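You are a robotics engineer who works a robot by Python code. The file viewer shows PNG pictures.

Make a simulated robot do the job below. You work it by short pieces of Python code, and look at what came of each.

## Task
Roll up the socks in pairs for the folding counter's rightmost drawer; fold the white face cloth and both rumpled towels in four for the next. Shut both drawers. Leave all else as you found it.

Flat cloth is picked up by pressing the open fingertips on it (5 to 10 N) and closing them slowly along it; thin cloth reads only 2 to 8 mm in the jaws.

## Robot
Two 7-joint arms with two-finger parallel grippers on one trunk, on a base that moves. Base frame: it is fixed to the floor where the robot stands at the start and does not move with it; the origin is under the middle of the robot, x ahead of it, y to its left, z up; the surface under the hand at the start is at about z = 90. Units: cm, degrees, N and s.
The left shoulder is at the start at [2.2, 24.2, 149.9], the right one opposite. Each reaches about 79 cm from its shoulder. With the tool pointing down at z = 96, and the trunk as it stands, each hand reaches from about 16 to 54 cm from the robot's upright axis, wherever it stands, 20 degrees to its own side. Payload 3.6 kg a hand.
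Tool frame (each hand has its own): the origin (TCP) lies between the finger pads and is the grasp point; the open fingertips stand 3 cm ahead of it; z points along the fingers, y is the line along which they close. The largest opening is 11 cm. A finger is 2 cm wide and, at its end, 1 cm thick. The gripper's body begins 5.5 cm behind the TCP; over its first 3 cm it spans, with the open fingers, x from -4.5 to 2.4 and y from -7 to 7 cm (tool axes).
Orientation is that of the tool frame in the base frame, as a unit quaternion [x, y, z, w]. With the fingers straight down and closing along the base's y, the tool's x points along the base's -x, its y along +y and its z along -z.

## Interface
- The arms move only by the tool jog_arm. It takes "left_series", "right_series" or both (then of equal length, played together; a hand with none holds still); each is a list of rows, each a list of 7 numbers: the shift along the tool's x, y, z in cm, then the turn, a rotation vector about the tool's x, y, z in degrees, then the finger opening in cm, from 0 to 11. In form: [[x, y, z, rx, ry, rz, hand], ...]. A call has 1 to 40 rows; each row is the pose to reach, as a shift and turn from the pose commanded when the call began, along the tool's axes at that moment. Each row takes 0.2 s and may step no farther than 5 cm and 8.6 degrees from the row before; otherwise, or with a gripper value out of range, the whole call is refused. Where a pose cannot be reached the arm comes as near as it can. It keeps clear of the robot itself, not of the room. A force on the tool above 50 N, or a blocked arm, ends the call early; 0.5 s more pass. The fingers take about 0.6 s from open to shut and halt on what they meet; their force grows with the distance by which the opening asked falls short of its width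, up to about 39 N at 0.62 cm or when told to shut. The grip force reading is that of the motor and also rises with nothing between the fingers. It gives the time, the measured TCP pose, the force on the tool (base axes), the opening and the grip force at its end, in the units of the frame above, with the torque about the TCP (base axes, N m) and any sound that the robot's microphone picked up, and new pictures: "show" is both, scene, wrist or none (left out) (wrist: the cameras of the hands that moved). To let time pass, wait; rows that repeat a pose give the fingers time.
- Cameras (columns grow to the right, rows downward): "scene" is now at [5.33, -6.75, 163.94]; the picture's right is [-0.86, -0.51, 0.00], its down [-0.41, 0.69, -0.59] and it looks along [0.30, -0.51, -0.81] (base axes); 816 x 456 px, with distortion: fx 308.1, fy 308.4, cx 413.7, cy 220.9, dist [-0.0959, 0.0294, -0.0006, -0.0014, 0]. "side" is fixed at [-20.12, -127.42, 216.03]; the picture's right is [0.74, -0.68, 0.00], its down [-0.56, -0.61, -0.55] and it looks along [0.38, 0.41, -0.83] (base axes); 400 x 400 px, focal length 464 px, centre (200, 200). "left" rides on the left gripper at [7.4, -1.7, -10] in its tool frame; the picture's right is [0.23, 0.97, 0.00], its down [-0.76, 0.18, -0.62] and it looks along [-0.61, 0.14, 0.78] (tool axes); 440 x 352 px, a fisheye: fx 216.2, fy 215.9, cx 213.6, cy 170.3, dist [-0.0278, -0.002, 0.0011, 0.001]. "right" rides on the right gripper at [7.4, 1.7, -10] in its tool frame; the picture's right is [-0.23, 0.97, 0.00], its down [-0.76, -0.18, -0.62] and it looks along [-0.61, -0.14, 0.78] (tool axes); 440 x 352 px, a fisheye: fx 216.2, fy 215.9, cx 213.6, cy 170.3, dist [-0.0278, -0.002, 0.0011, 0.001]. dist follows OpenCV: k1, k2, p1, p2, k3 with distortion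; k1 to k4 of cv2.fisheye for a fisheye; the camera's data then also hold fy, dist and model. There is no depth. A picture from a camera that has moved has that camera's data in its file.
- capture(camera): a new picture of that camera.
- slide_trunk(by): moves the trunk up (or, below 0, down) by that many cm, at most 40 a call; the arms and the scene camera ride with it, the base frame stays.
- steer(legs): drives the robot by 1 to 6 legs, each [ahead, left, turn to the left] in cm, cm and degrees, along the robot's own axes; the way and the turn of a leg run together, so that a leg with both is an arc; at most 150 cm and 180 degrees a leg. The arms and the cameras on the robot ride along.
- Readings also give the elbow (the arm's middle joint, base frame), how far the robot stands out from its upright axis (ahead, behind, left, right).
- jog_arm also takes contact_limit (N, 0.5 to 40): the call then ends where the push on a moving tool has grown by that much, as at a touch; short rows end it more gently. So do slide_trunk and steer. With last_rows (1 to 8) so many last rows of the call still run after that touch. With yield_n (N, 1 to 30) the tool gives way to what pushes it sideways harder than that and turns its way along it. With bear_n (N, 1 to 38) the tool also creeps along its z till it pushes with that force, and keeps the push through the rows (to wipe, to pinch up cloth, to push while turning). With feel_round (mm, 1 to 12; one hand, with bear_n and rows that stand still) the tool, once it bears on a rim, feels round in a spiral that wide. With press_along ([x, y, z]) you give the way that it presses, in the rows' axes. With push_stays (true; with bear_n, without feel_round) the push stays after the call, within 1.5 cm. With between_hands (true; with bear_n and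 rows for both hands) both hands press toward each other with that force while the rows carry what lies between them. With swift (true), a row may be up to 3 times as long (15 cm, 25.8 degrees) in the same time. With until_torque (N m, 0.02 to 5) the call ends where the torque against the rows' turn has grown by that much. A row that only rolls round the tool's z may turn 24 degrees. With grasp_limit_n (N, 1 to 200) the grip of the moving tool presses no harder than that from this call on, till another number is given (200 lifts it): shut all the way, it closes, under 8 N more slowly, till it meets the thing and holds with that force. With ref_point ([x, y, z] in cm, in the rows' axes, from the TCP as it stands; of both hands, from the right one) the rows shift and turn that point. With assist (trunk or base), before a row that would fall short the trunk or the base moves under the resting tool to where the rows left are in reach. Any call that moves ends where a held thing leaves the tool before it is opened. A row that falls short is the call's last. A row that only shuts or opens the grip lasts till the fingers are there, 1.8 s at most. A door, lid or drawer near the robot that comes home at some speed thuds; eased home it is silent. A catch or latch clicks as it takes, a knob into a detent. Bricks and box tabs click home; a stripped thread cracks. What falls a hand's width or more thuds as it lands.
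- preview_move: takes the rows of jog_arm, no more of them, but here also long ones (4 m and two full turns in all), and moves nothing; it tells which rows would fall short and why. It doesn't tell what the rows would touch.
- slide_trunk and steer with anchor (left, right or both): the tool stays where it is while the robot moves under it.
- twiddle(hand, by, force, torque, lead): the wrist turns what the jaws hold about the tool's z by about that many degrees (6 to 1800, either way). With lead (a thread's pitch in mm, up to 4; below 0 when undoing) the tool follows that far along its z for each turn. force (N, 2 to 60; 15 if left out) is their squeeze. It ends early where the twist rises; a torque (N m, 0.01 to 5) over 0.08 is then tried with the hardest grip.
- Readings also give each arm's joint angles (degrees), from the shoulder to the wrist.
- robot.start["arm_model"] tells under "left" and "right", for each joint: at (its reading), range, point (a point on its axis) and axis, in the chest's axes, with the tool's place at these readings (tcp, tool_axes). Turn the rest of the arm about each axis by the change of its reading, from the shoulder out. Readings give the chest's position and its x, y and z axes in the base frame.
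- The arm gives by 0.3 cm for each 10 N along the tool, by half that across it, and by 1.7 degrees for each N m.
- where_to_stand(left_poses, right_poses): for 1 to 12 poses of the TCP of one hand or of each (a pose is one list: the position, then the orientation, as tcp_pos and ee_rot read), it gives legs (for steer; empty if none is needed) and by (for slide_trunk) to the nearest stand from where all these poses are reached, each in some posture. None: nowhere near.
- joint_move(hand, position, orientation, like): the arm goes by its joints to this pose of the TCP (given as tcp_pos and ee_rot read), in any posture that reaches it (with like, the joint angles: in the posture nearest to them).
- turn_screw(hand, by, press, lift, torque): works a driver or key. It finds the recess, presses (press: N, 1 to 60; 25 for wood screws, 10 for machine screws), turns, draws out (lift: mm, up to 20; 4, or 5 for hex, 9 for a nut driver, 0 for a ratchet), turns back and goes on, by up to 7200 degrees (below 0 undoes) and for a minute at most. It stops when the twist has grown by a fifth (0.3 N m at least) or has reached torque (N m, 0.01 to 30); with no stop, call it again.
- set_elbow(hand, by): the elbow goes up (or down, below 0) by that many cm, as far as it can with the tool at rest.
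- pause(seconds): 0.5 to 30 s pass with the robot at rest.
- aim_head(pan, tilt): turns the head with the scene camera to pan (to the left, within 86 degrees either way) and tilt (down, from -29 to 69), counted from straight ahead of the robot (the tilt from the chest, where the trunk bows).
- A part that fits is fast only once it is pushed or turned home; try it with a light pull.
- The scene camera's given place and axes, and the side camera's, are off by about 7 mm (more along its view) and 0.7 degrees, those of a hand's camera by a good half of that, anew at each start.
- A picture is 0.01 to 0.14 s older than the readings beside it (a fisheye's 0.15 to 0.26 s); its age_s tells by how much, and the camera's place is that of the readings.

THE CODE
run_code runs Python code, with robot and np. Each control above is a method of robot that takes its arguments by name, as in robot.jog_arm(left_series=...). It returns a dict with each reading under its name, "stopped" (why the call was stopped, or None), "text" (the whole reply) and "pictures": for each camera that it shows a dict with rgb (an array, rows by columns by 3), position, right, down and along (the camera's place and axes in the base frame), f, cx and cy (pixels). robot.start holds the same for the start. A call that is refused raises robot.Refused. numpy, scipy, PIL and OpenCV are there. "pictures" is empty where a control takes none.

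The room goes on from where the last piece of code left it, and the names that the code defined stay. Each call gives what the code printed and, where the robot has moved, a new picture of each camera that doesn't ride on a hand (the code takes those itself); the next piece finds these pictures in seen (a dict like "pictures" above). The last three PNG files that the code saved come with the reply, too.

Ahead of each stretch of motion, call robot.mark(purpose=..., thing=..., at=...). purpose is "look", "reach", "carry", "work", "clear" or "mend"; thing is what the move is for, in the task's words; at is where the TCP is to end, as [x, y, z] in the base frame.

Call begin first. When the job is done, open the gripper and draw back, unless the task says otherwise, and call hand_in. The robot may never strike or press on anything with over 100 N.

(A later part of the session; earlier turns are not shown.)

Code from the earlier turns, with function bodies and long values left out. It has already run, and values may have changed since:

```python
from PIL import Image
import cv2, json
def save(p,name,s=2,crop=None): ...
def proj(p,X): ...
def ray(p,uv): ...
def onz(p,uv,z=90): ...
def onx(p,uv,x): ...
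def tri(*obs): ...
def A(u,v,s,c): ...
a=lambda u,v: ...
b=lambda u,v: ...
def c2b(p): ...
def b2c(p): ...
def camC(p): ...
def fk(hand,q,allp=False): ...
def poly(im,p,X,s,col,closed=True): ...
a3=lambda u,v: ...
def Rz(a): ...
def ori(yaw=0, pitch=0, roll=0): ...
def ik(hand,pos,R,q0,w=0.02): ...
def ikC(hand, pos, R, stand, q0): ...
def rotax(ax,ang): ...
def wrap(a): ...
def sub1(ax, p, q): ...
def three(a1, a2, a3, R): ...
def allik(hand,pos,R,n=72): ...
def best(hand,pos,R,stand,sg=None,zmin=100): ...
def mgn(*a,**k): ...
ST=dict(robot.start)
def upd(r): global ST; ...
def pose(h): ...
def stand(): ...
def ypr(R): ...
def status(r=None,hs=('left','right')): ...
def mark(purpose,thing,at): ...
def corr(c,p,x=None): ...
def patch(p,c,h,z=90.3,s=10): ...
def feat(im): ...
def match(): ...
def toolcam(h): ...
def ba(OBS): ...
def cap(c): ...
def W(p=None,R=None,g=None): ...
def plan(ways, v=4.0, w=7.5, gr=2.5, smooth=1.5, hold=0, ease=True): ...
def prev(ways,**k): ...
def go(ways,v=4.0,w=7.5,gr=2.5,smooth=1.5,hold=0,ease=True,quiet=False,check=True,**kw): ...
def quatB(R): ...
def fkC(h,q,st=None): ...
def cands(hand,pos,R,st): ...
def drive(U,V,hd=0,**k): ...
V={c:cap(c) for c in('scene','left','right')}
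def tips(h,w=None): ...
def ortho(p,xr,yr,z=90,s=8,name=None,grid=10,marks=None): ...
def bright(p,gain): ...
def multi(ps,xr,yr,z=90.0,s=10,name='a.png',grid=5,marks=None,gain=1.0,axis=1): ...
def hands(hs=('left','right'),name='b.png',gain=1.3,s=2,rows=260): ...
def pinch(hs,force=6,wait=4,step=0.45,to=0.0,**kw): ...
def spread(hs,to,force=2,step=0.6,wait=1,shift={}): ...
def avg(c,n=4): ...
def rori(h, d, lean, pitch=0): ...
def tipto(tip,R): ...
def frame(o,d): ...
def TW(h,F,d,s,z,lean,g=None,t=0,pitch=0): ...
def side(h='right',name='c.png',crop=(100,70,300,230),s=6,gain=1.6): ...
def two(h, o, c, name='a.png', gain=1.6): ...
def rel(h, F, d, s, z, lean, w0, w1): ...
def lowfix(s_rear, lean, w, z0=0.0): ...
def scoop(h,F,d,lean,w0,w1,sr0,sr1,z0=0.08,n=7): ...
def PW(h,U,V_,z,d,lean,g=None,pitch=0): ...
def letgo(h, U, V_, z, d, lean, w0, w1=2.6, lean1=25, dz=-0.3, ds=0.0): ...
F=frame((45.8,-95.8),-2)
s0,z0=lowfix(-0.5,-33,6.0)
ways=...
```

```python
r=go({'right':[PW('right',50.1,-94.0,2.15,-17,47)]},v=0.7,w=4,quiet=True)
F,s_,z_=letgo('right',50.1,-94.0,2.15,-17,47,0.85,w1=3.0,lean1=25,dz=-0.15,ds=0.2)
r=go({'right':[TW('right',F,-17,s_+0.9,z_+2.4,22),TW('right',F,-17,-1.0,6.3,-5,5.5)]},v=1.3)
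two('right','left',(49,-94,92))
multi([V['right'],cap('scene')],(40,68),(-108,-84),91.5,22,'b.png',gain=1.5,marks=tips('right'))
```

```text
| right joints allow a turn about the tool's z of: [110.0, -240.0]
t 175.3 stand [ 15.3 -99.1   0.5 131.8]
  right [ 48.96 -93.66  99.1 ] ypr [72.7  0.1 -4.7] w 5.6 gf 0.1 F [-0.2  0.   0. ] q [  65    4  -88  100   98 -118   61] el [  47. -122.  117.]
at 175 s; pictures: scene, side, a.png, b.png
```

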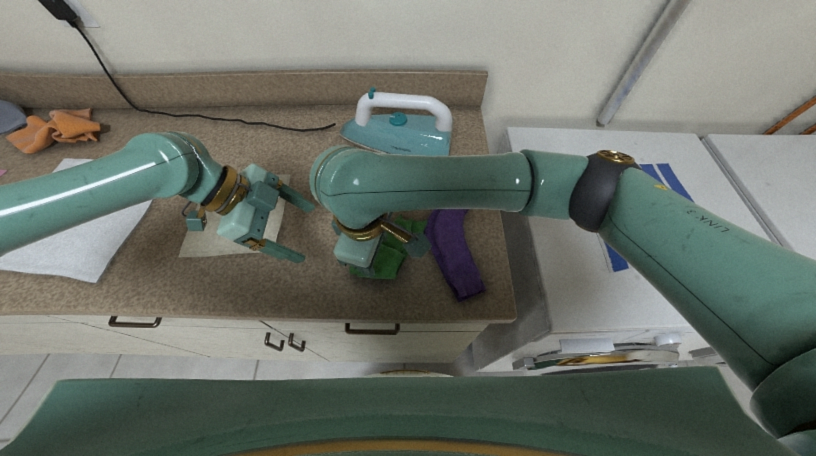

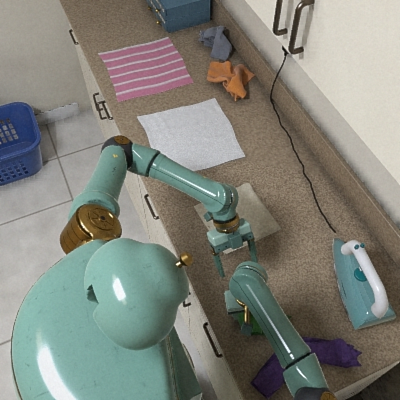

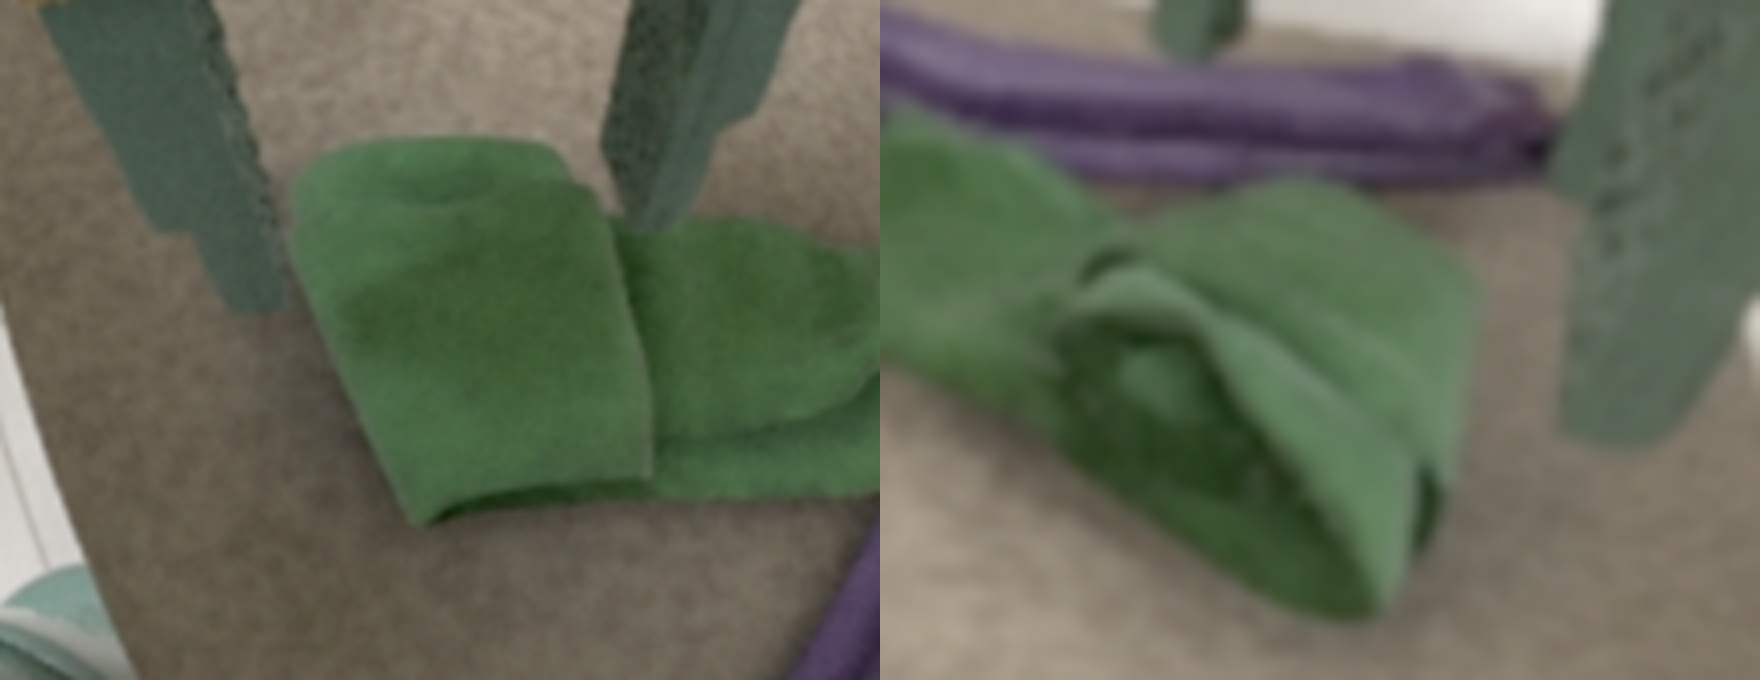

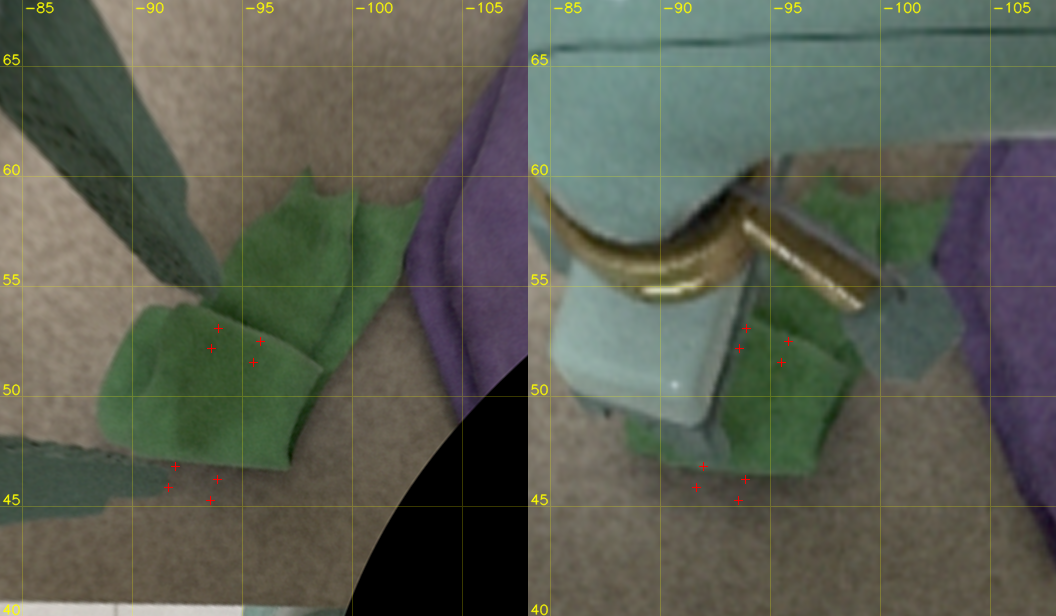

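```python
F=frame((47.0,-93.0),-11)
s0,z0=lowfix(-0.6,-30,5.6)
mark('work','green socks',(55,-95,94))
r=go({'right':[TW('right',F,-11,s0-0.8,z0+2.6,-28,5.6),TW('right',F,-11,s0,z0+0.2,-30,5.6)]},v=1.5,quiet=True)
s2,z2=scoop('right',F,-11,-30,5.6,1.6,-0.6,1.6,z0=0.1)
two('right','left',(49,-93,92),name='c.png')
if ST['right_grip_width']>0.6:
    ways={'right':[PW('right',48.0,-92.0,4.2,-16,-5),PW('right',50.6,-93.2,4.8,-25,22),PW('right',52.6,-94.5,3.6,-32,41),PW('right',53.2,-94.9,2.2,-34,47)]}
    r=prev(ways)
    r=go(ways,v=1.3)
    two('right','left',(52,-94,92))
    multi([V['right'],cap('scene')],(40,68),(-108,-84),91.5,22,'b.png',gain=1.5,marks=tips('right'))
```

```text
| left_mean force: [0.96, -0.38, -0.55]
  | right_mean force: [-0.34, -0.41, 7.81]
  | right joints allow a turn about the tool's z of: [140.0, -250.0]
t 180.4 stand [ 15.3 -99.1   0.5 131.8]
  right [ 47.82 -93.12  93.7 ] ypr [ 79.1   0.3 -30.6] w 0.92 gf 38.9 F [-0.2 -0.3  7.4] q [  63   -2 -106  100   73 -122   72] el [  46. -119.  115.]
13 rows: every row is in reach
  | right joints allow a turn about the tool's z of: [170.0, -210.0]
t 183.5 stand [ 15.3 -99.1   0.5 131.9]
  right [ 54.99 -96.2   93.82] ypr [56.  -0.1 47.3] w 0.87 gf 37.9 F [0.8 0.1 1.2] q [  56    3  -68   50  132 -112   21] el [  45. -122.  114.]
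at 184 s; pictures: scene, side, c.png, a.png, b.png
```

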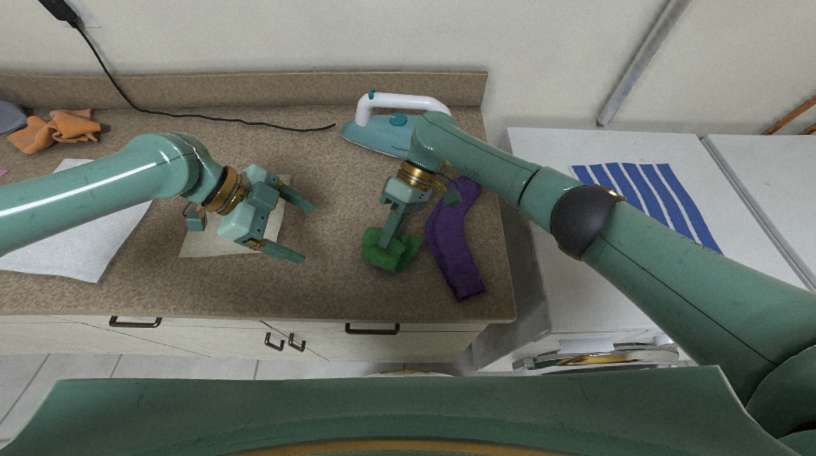

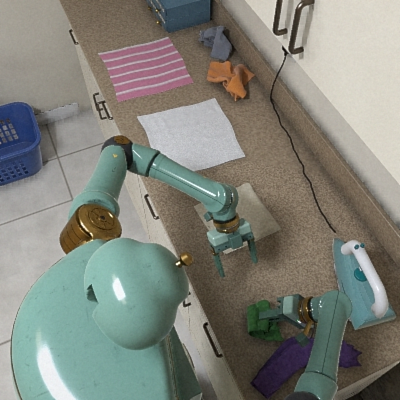

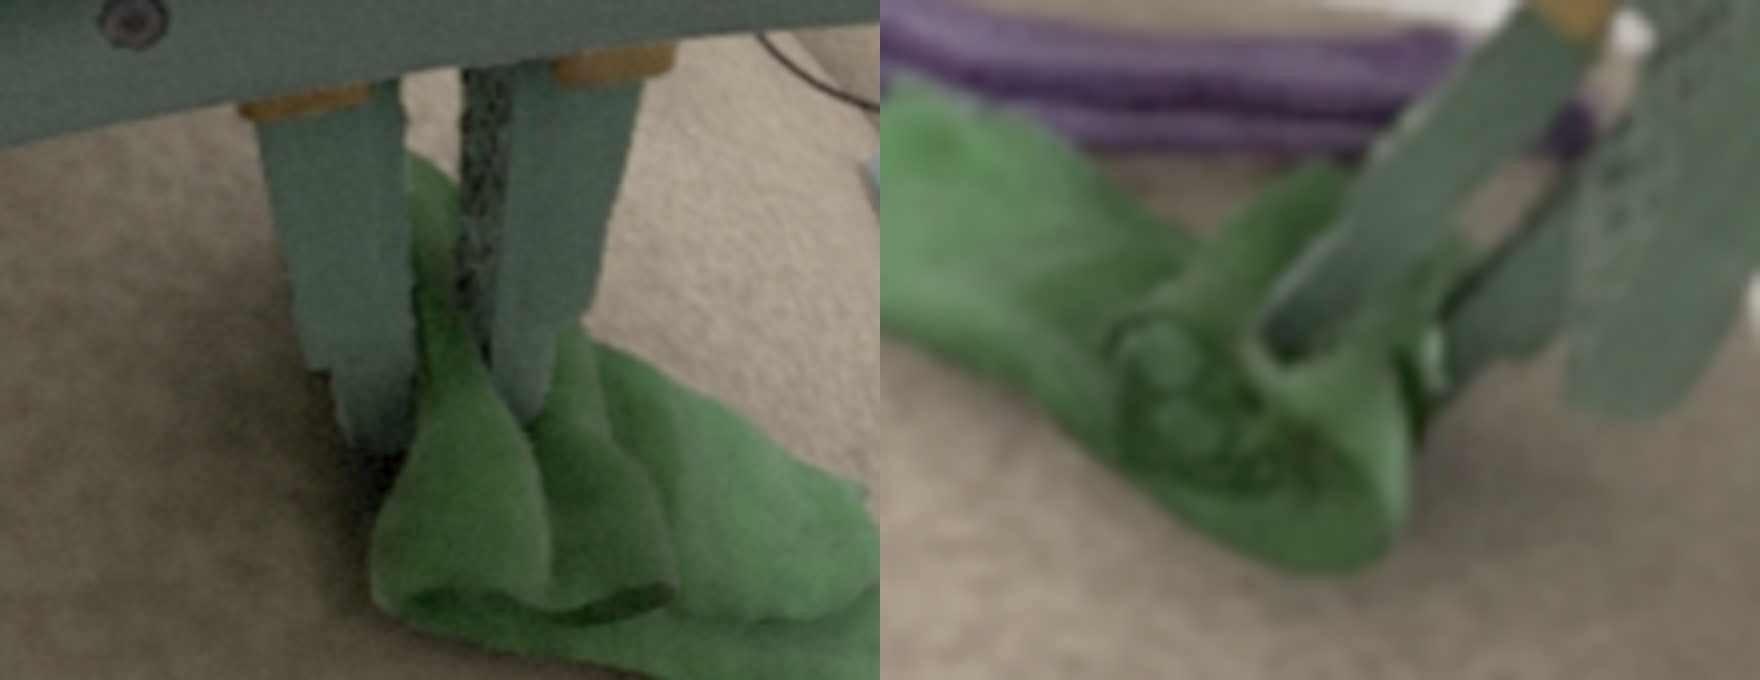

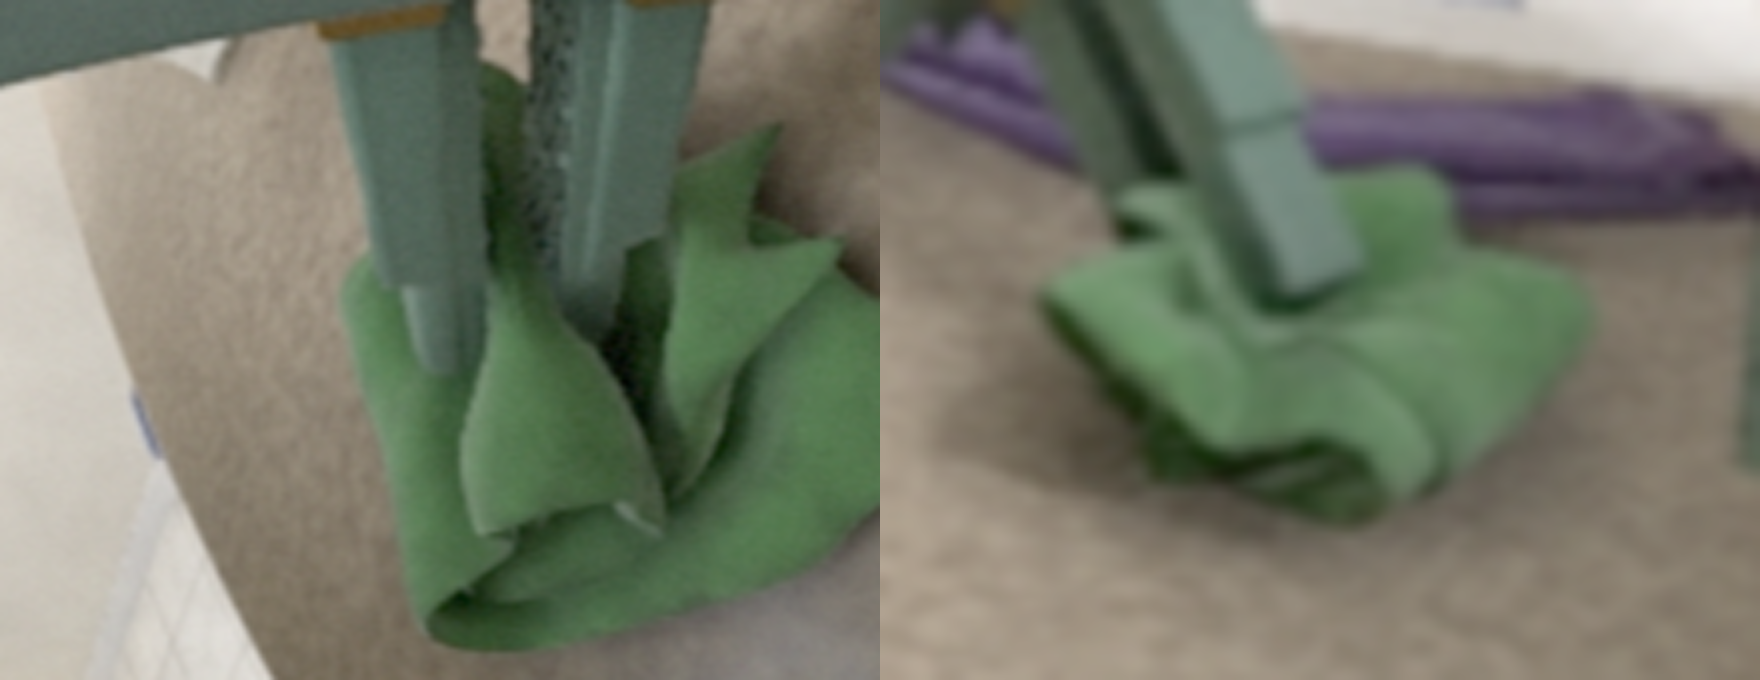

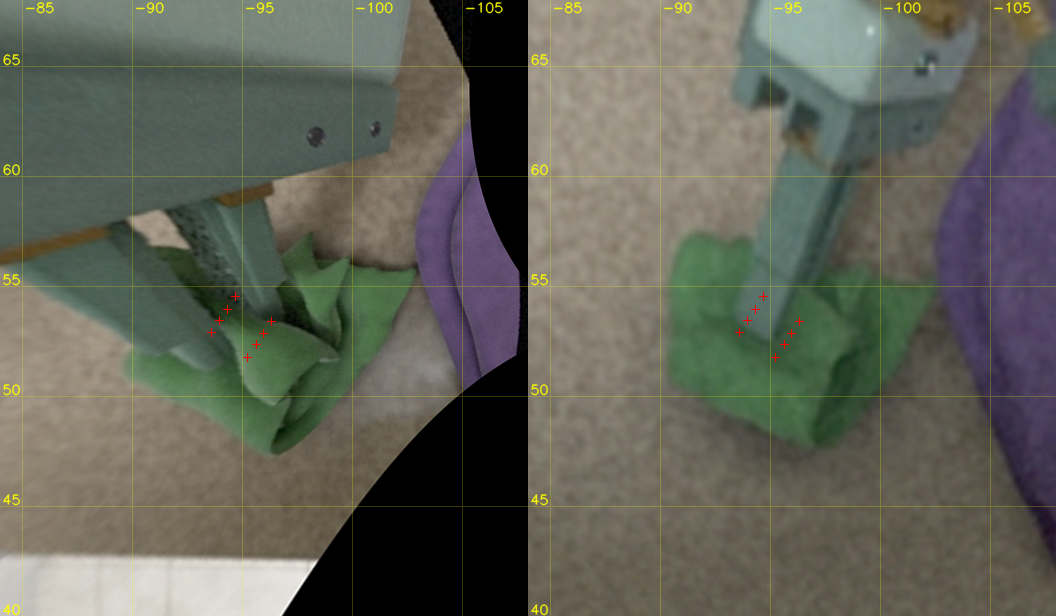

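```python
r=go({'right':[PW('right',53.0,-95.7,2.7,-40,47),PW('right',52.9,-96.1,2.35,-42,47)]},v=0.7,w=4,quiet=True)
F,s_,z_=letgo('right',52.9,-96.1,2.35,-42,47,0.87,w1=3.4,lean1=22,dz=-0.15,ds=0.1)
mark('clear','green socks',(50,-102,101))
r=go({'right':[TW('right',F,-42,s_+0.9,z_+2.6,20),PW('right',51,-100.5,8,-15,0,4.5)]},v=1.5)
two('right','left',(52,-95,92))
multi([V['right'],cap('scene')],(40,68),(-114,-86),92,22,'b.png',gain=1.5)
```

```text
| right joints allow a turn about the tool's z of: [130.0, -240.0]
t 190.0 stand [ 15.3 -99.1   0.5 131.9]
  right [  50.93 -100.45  100.89] ypr [75.2 -0.4 -0. ] w 4.51 gf 0.1 F [-0.2 -0.1  0.1] q [  69   17  -86  106  105 -115   51] el [  47. -129.  119.]
at 190 s; pictures: scene, side, a.png, b.png
```

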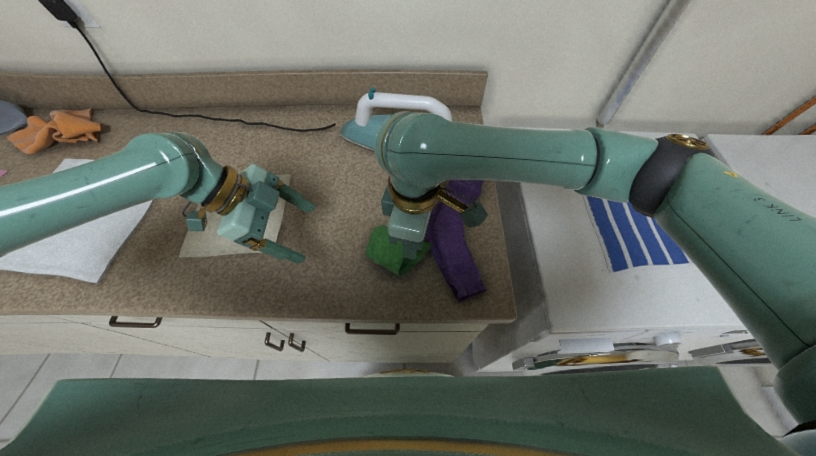

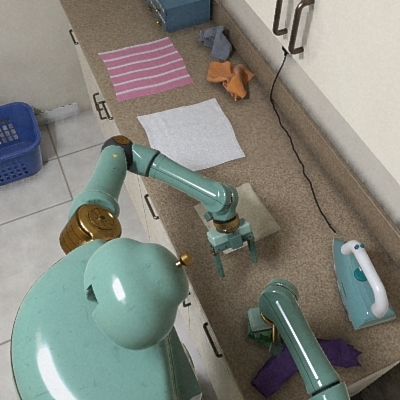

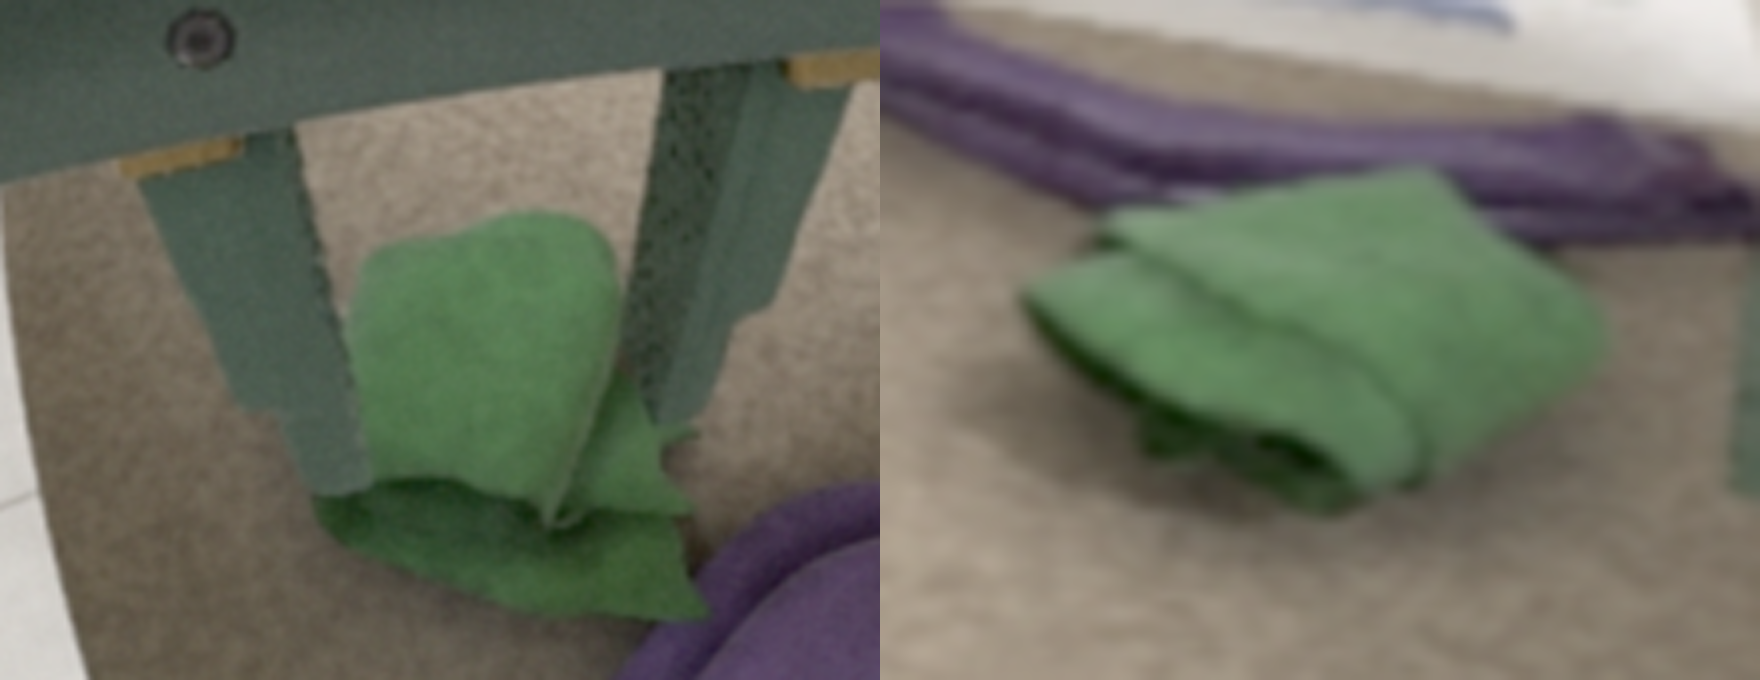

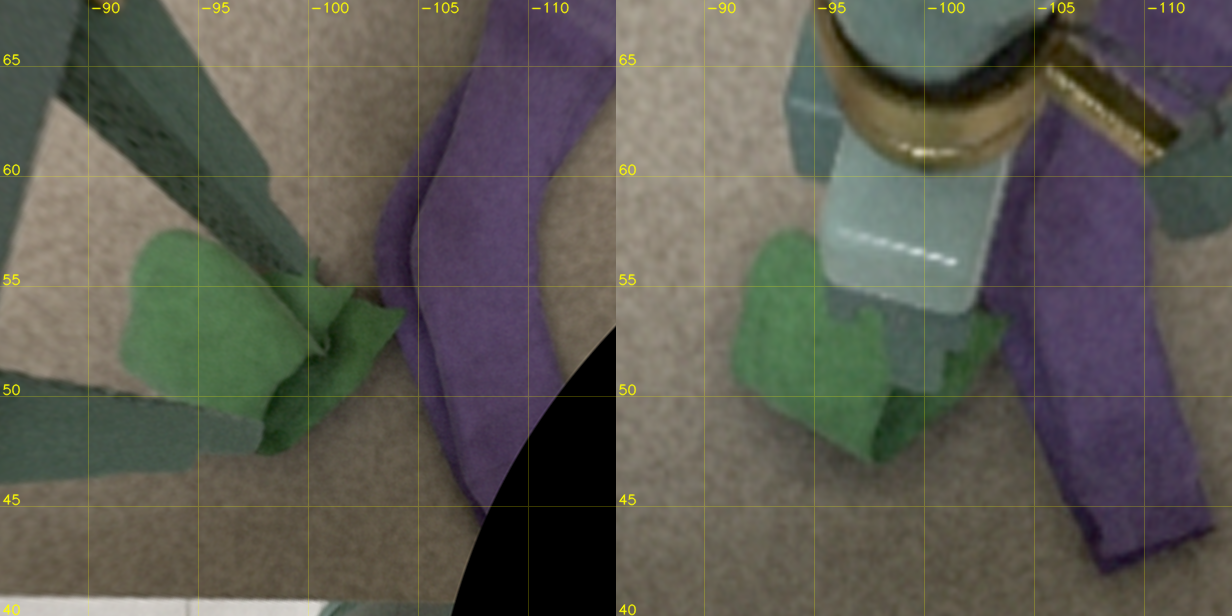

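```python
F=frame((43.1,-110.6),22)
mark('reach','purple socks',tipto(F(1.9,0.4),rori('right',22,-6)))
r=go({'right':[TW('right',F,22,2.3,5,-4,4.5),TW('right',F,22,1.9,2.2,-6,4.5)]},v=2.5)
V['right']=avg('right',3)
multi([V['right']],(38,58),(-120,-100),90.3,26,'b.png',gain=1.5,marks=tips('right'))
two('right','left',F(3,1))
```

```text
| right joints allow a turn about the tool's z of: [160.0, -180.0]
t 192.0 stand [ 15.3 -99.1   0.5 131.9]
  right [  44.55 -109.98   95.  ] ypr [112.2   0.2  -5.8] w 4.51 gf 0.0 F [-0.2  0.  -0.1] q [  52   37  -85  127   82 -110   11] el [  40. -139.  114.]
at 192 s; pictures: scene, side, b.png, a.png
```

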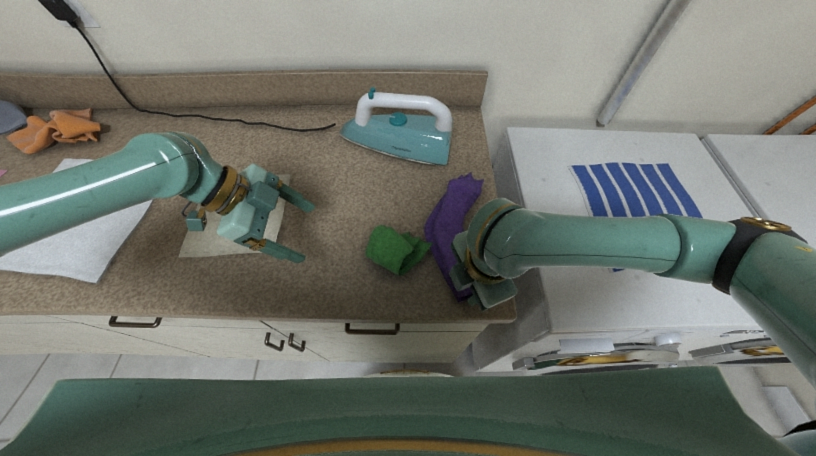

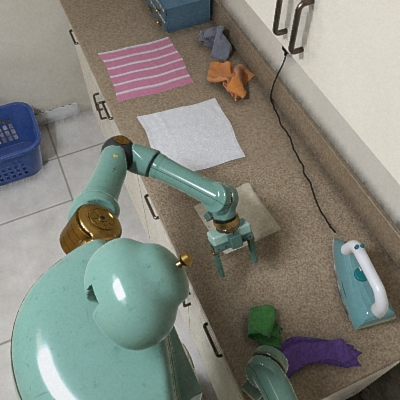

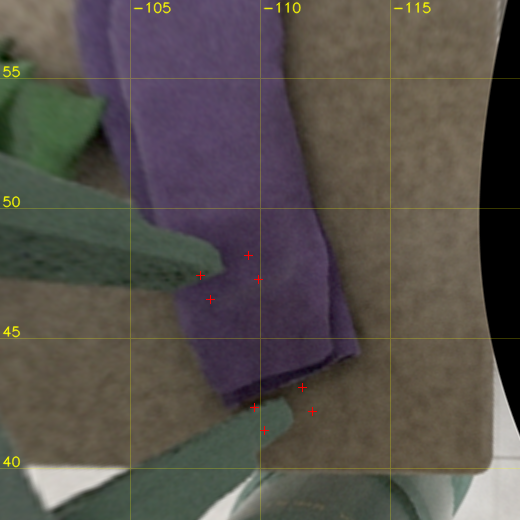

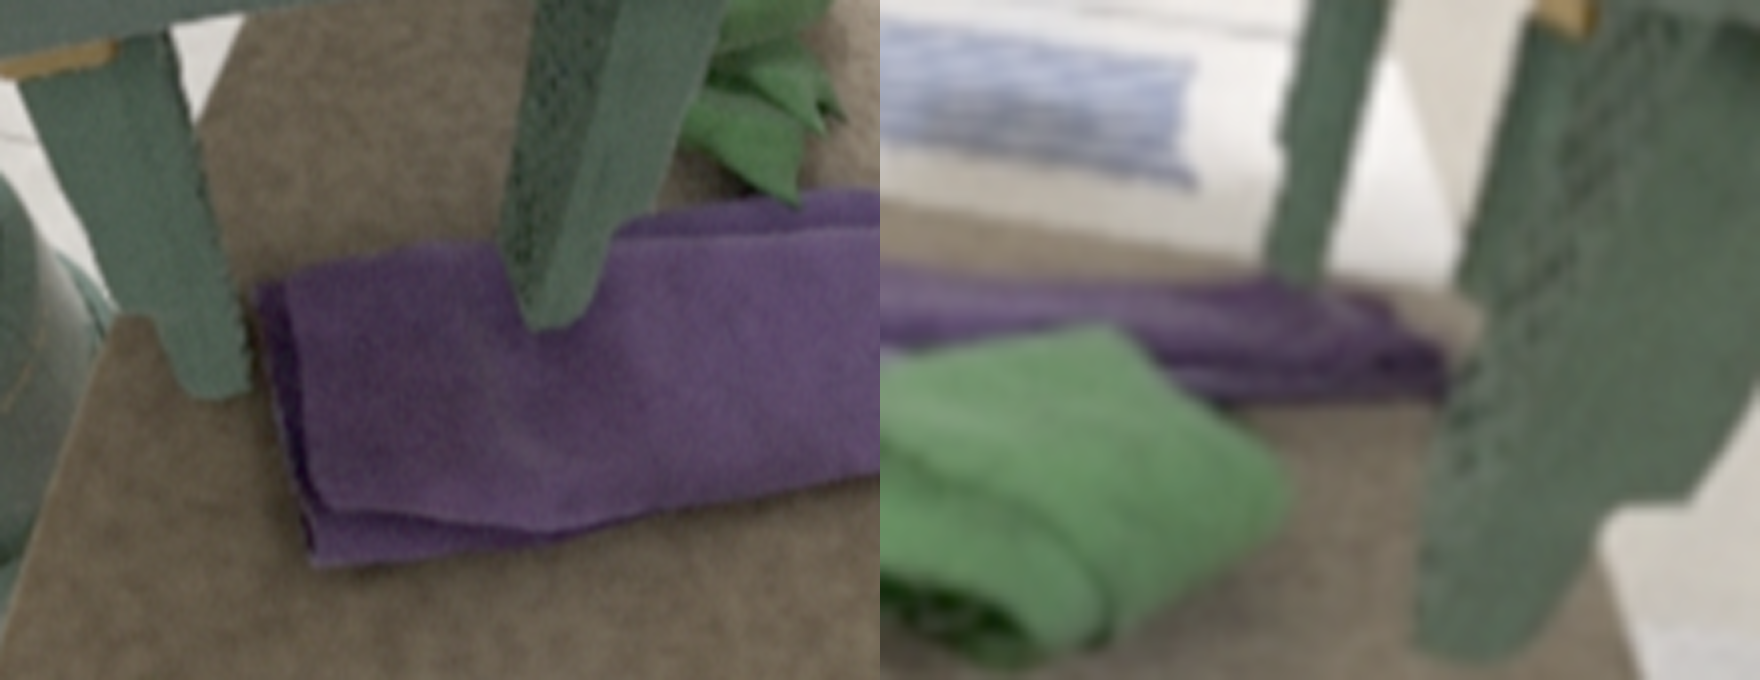

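```python
F=frame((43.2,-110.85),22)
r=go({'right':[TW('right',F,22,1.9,0.95,-6,4.5)]},v=1.2,quiet=True)
r=pinch(['right'],force=6,wait=3,step=0.5)
def one(h,c,name='a.png',gain=1.7,half=(110,85),s=4,n=3):
    p=avg(h,n);V[h]=p;uv=proj(p,c)[0]
    im=cv2.getRectSubPix(bright(p,gain)['rgb'],(2*half[0],2*half[1]),(float(uv[0]),float(uv[1])))
    im=cv2.resize(np.ascontiguousarray(im[::-1,::-1]),None,fx=s,fy=s,interpolation=cv2.INTER_CUBIC)
    if name: Image.fromarray(im).save(name)
    return im
im1=one('right',F(3,1.5),None)
if ST['right_grip_width']>0.48:
    mark('work','purple socks',tipto(F(6.8,1.9),rori('right',22,47)))
    ways={'right':[TW('right',F,22,2.3,2.8,5),TW('right',F,22,4.2,4.0,24),TW('right',F,22,6.2,3.4,40),TW('right',F,22,6.8,1.9,47)]}
    r=prev(ways)
    r=go(ways,v=1.3)
    im1=np.concatenate([im1,one('right',F(6,1.5),None)],1)
Image.fromarray(im1).save('a.png')
```

```text
| left_mean force: [0.83, -0.37, -0.44]
  | right_mean force: [0.58, 0.29, 5.48]
  | right joints allow a turn about the tool's z of: [170.0, -190.0]
t 201.8 stand [ 15.3 -99.1   0.5 131.9]
  right [  44.84 -110.24   93.13] ypr [112.   -0.2  -6.5] w 0.62 gf 15.9 F [0.8 0.9 6.1] q [  50   37  -86  125   77 -107    8] el [  39. -140.  114.]
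9 rows: every row is in reach
  | right joints allow a turn about the tool's z of: [190.0, -190.0]
t 204.2 stand [ 15.3 -99.1   0.5 131.9]
  right [  51.59 -107.49   93.56] ypr [112.1   0.2  47.2] w 0.48 gf 39.1 F [-0.5  0.7  0.9] q [  68    5  -98   56  152 -138   -5] el [  47. -123.  118.]
at 204 s; pictures: scene, side, a.png
```

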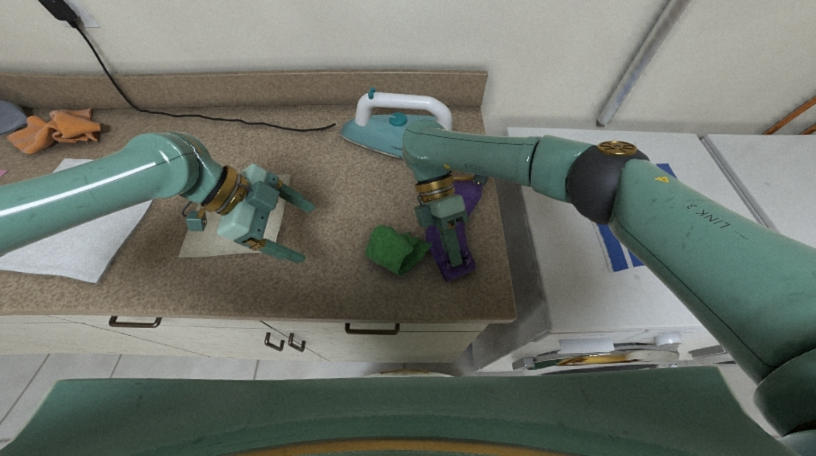

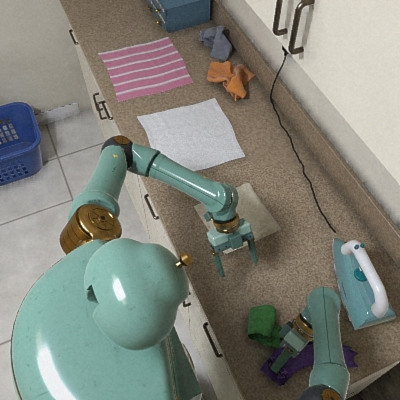

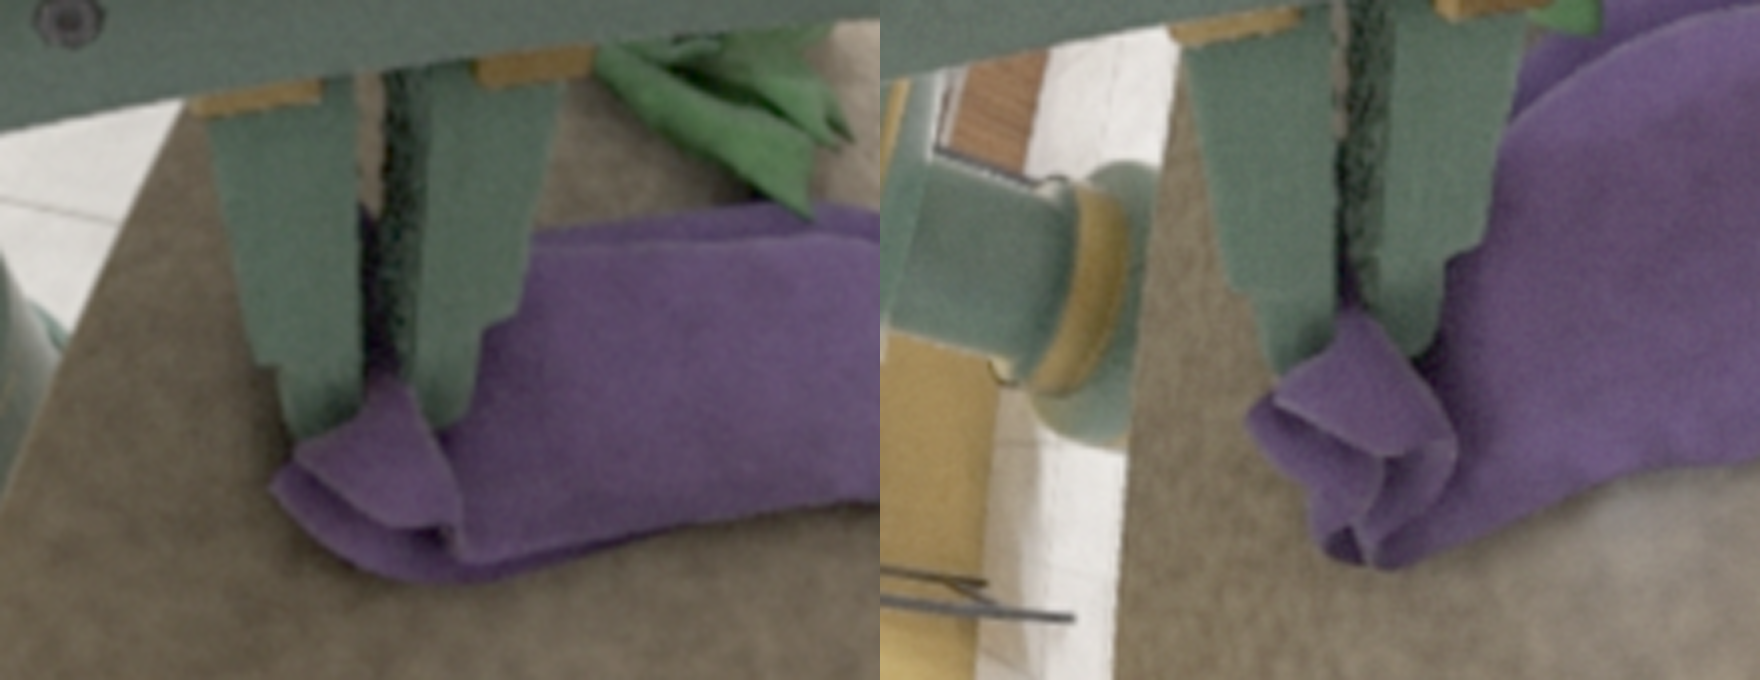

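```python
s1,z1=rel('right',F,22,6.8,1.8,47,0.5,1.8)
r=go({'right':[TW('right',F,22,s1,z1,47,1.8)]},gr=0.7,hold=1,quiet=True)
ways={'right':[TW('right',F,22,s1+2.2,z1+0.1,42),TW('right',F,22,s1+4.0,z1+0.8,34),TW('right',F,22,s1+3.8,z1+3.5,22),TW('right',F,22,s1,z1+3.6,-8,3.8)]}
r=go(ways,v=1.5)
two('right','left',F(7,1.5))
multi([V['right'],cap('scene')],(40,62),(-118,-98),91,26,'b.png',gain=1.5,marks=tips('right'))
```

```text
| right joints allow a turn about the tool's z of: [160.0, -180.0]
t 208.5 stand [ 15.3 -99.1   0.5 131.8]
  right [  48.75 -108.64   98.67] ypr [112.   -0.3  -7.9] w 3.89 gf 0.2 F [0.  0.  0.2] q [  61   35  -85  124   89 -110   11] el [  42. -138.  117.]
at 209 s; pictures: scene, side, a.png, b.png
```

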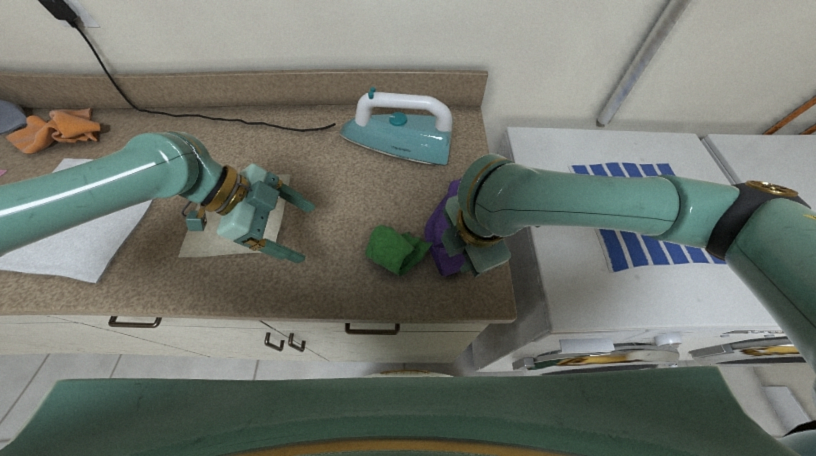

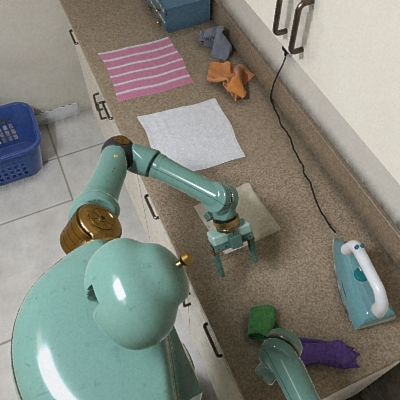

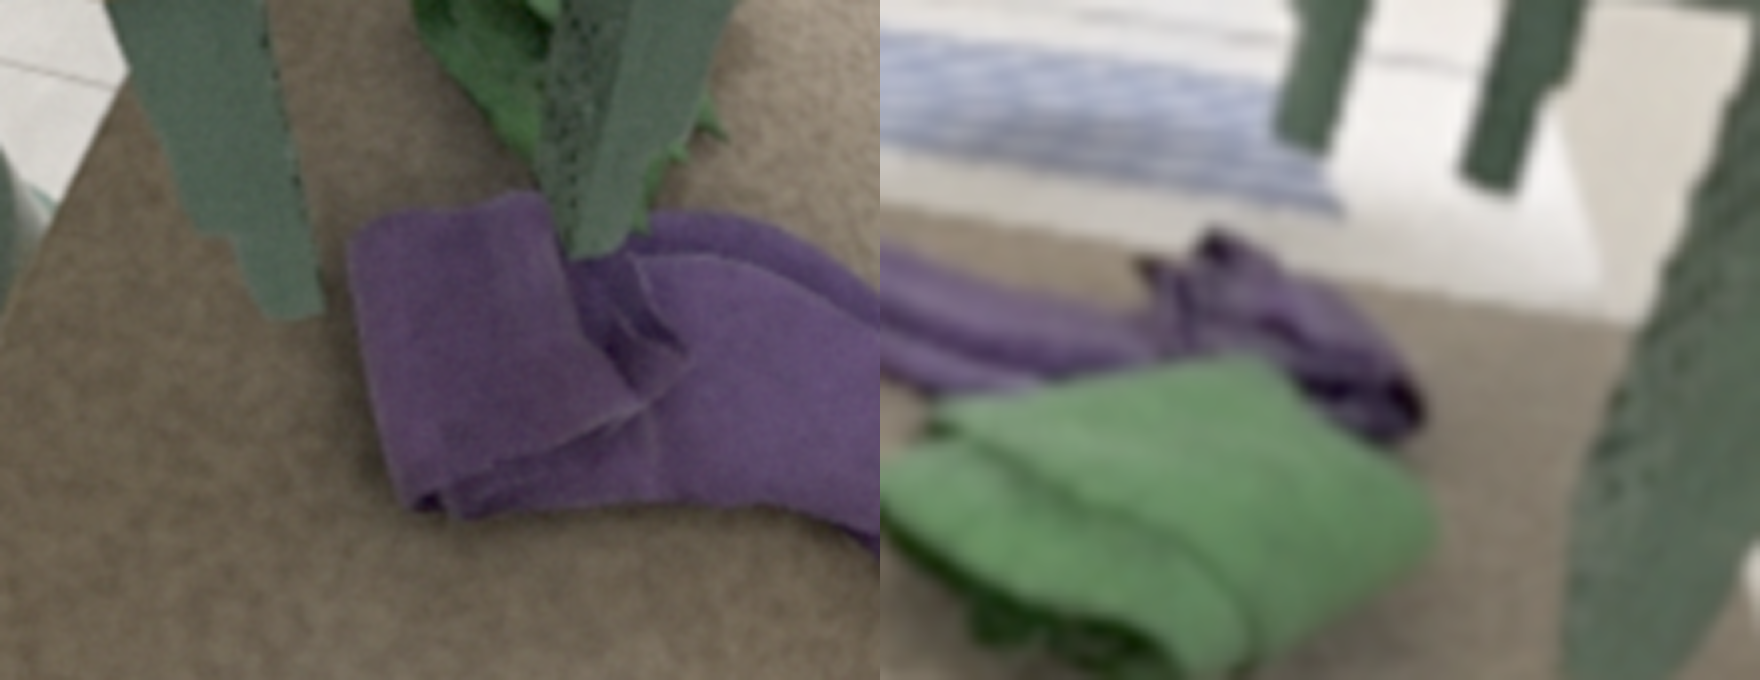

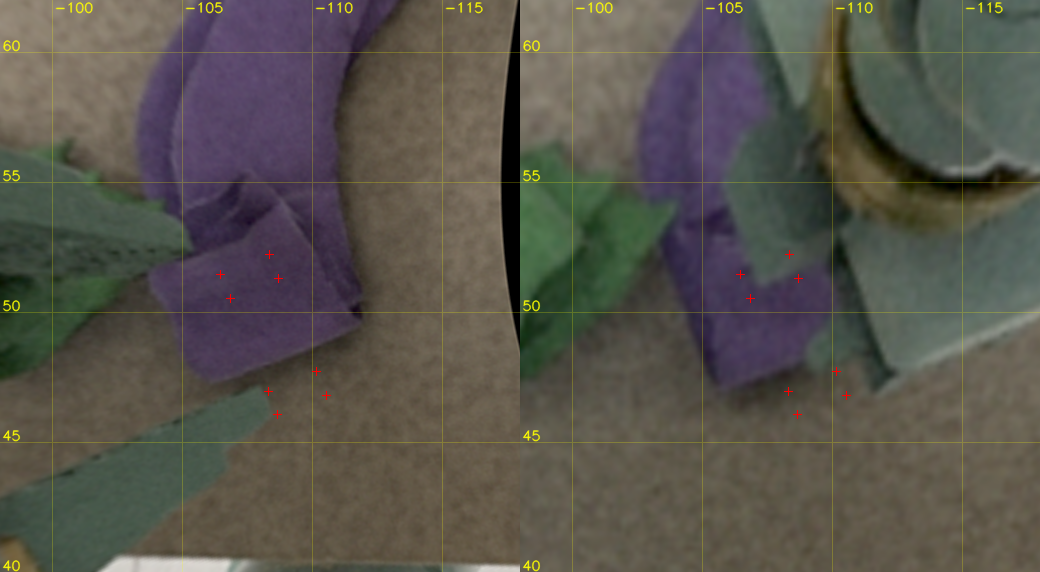

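```python
F=frame((48.3,-108.8),22)
s0,z0=lowfix(-0.5,-22,3.8)
mark('work','purple socks',(55,-108,94))
r=go({'right':[TW('right',F,22,s0-0.4,z0+2.6,-20,3.8),TW('right',F,22,s0,z0+0.3,-22,3.8)]},v=1.6,quiet=True)
s2,z2=scoop('right',F,22,-22,3.8,1.3,-0.5,1.2,z0=0.1)
im1=one('right',F(3,1.5),None)
if ST['right_grip_width']>0.45:
    ways={'right':[PW('right',46.2,-109.3,4.4,17,-2),PW('right',49.2,-108.8,5.1,9,22),PW('right',52.0,-108.6,3.8,2,41),PW('right',52.9,-108.6,2.0,0,47)]}
    r=prev(ways)
    r=go(ways,v=1.3)
    im1=np.concatenate([im1,one('right',(52,-108.6,91.5),None)],1)
Image.fromarray(im1).save('a.png')
multi([V['right'],cap('scene')],(40,66),(-118,-98),91,24,'b.png',gain=1.5,marks=tips('right'))
```

```text
| left_mean force: [0.77, -0.44, -0.38]
  | right_mean force: [-0.96, -0.22, 3.19]
  | right joints allow a turn about the tool's z of: [220.0, -220.0]
t 216.9 stand [ 15.3 -99.1   0.5 131.8]
  right [  48.88 -108.57   93.5 ] ypr [112.3   0.2 -22.1] w 0.87 gf 6.7 F [-0.8 -0.5  3.3] q [ 49  38 -87 125  56 -96   5] el [  38. -140.  113.]
12 rows: every row is in reach
  | right joints allow a turn about the tool's z of: [180.0, -190.0]
t 220.2 stand [ 15.3 -99.1   0.5 131.8]
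  right [  55.13 -108.61   93.79] ypr [89.8  0.1 47.2] w 0.53 gf 36.7 F [0.1 0.3 0.7] q [  66    8  -90   46  153 -134    0] el [  47. -124.  118.]
at 220 s; pictures: scene, side, a.png, b.png
```

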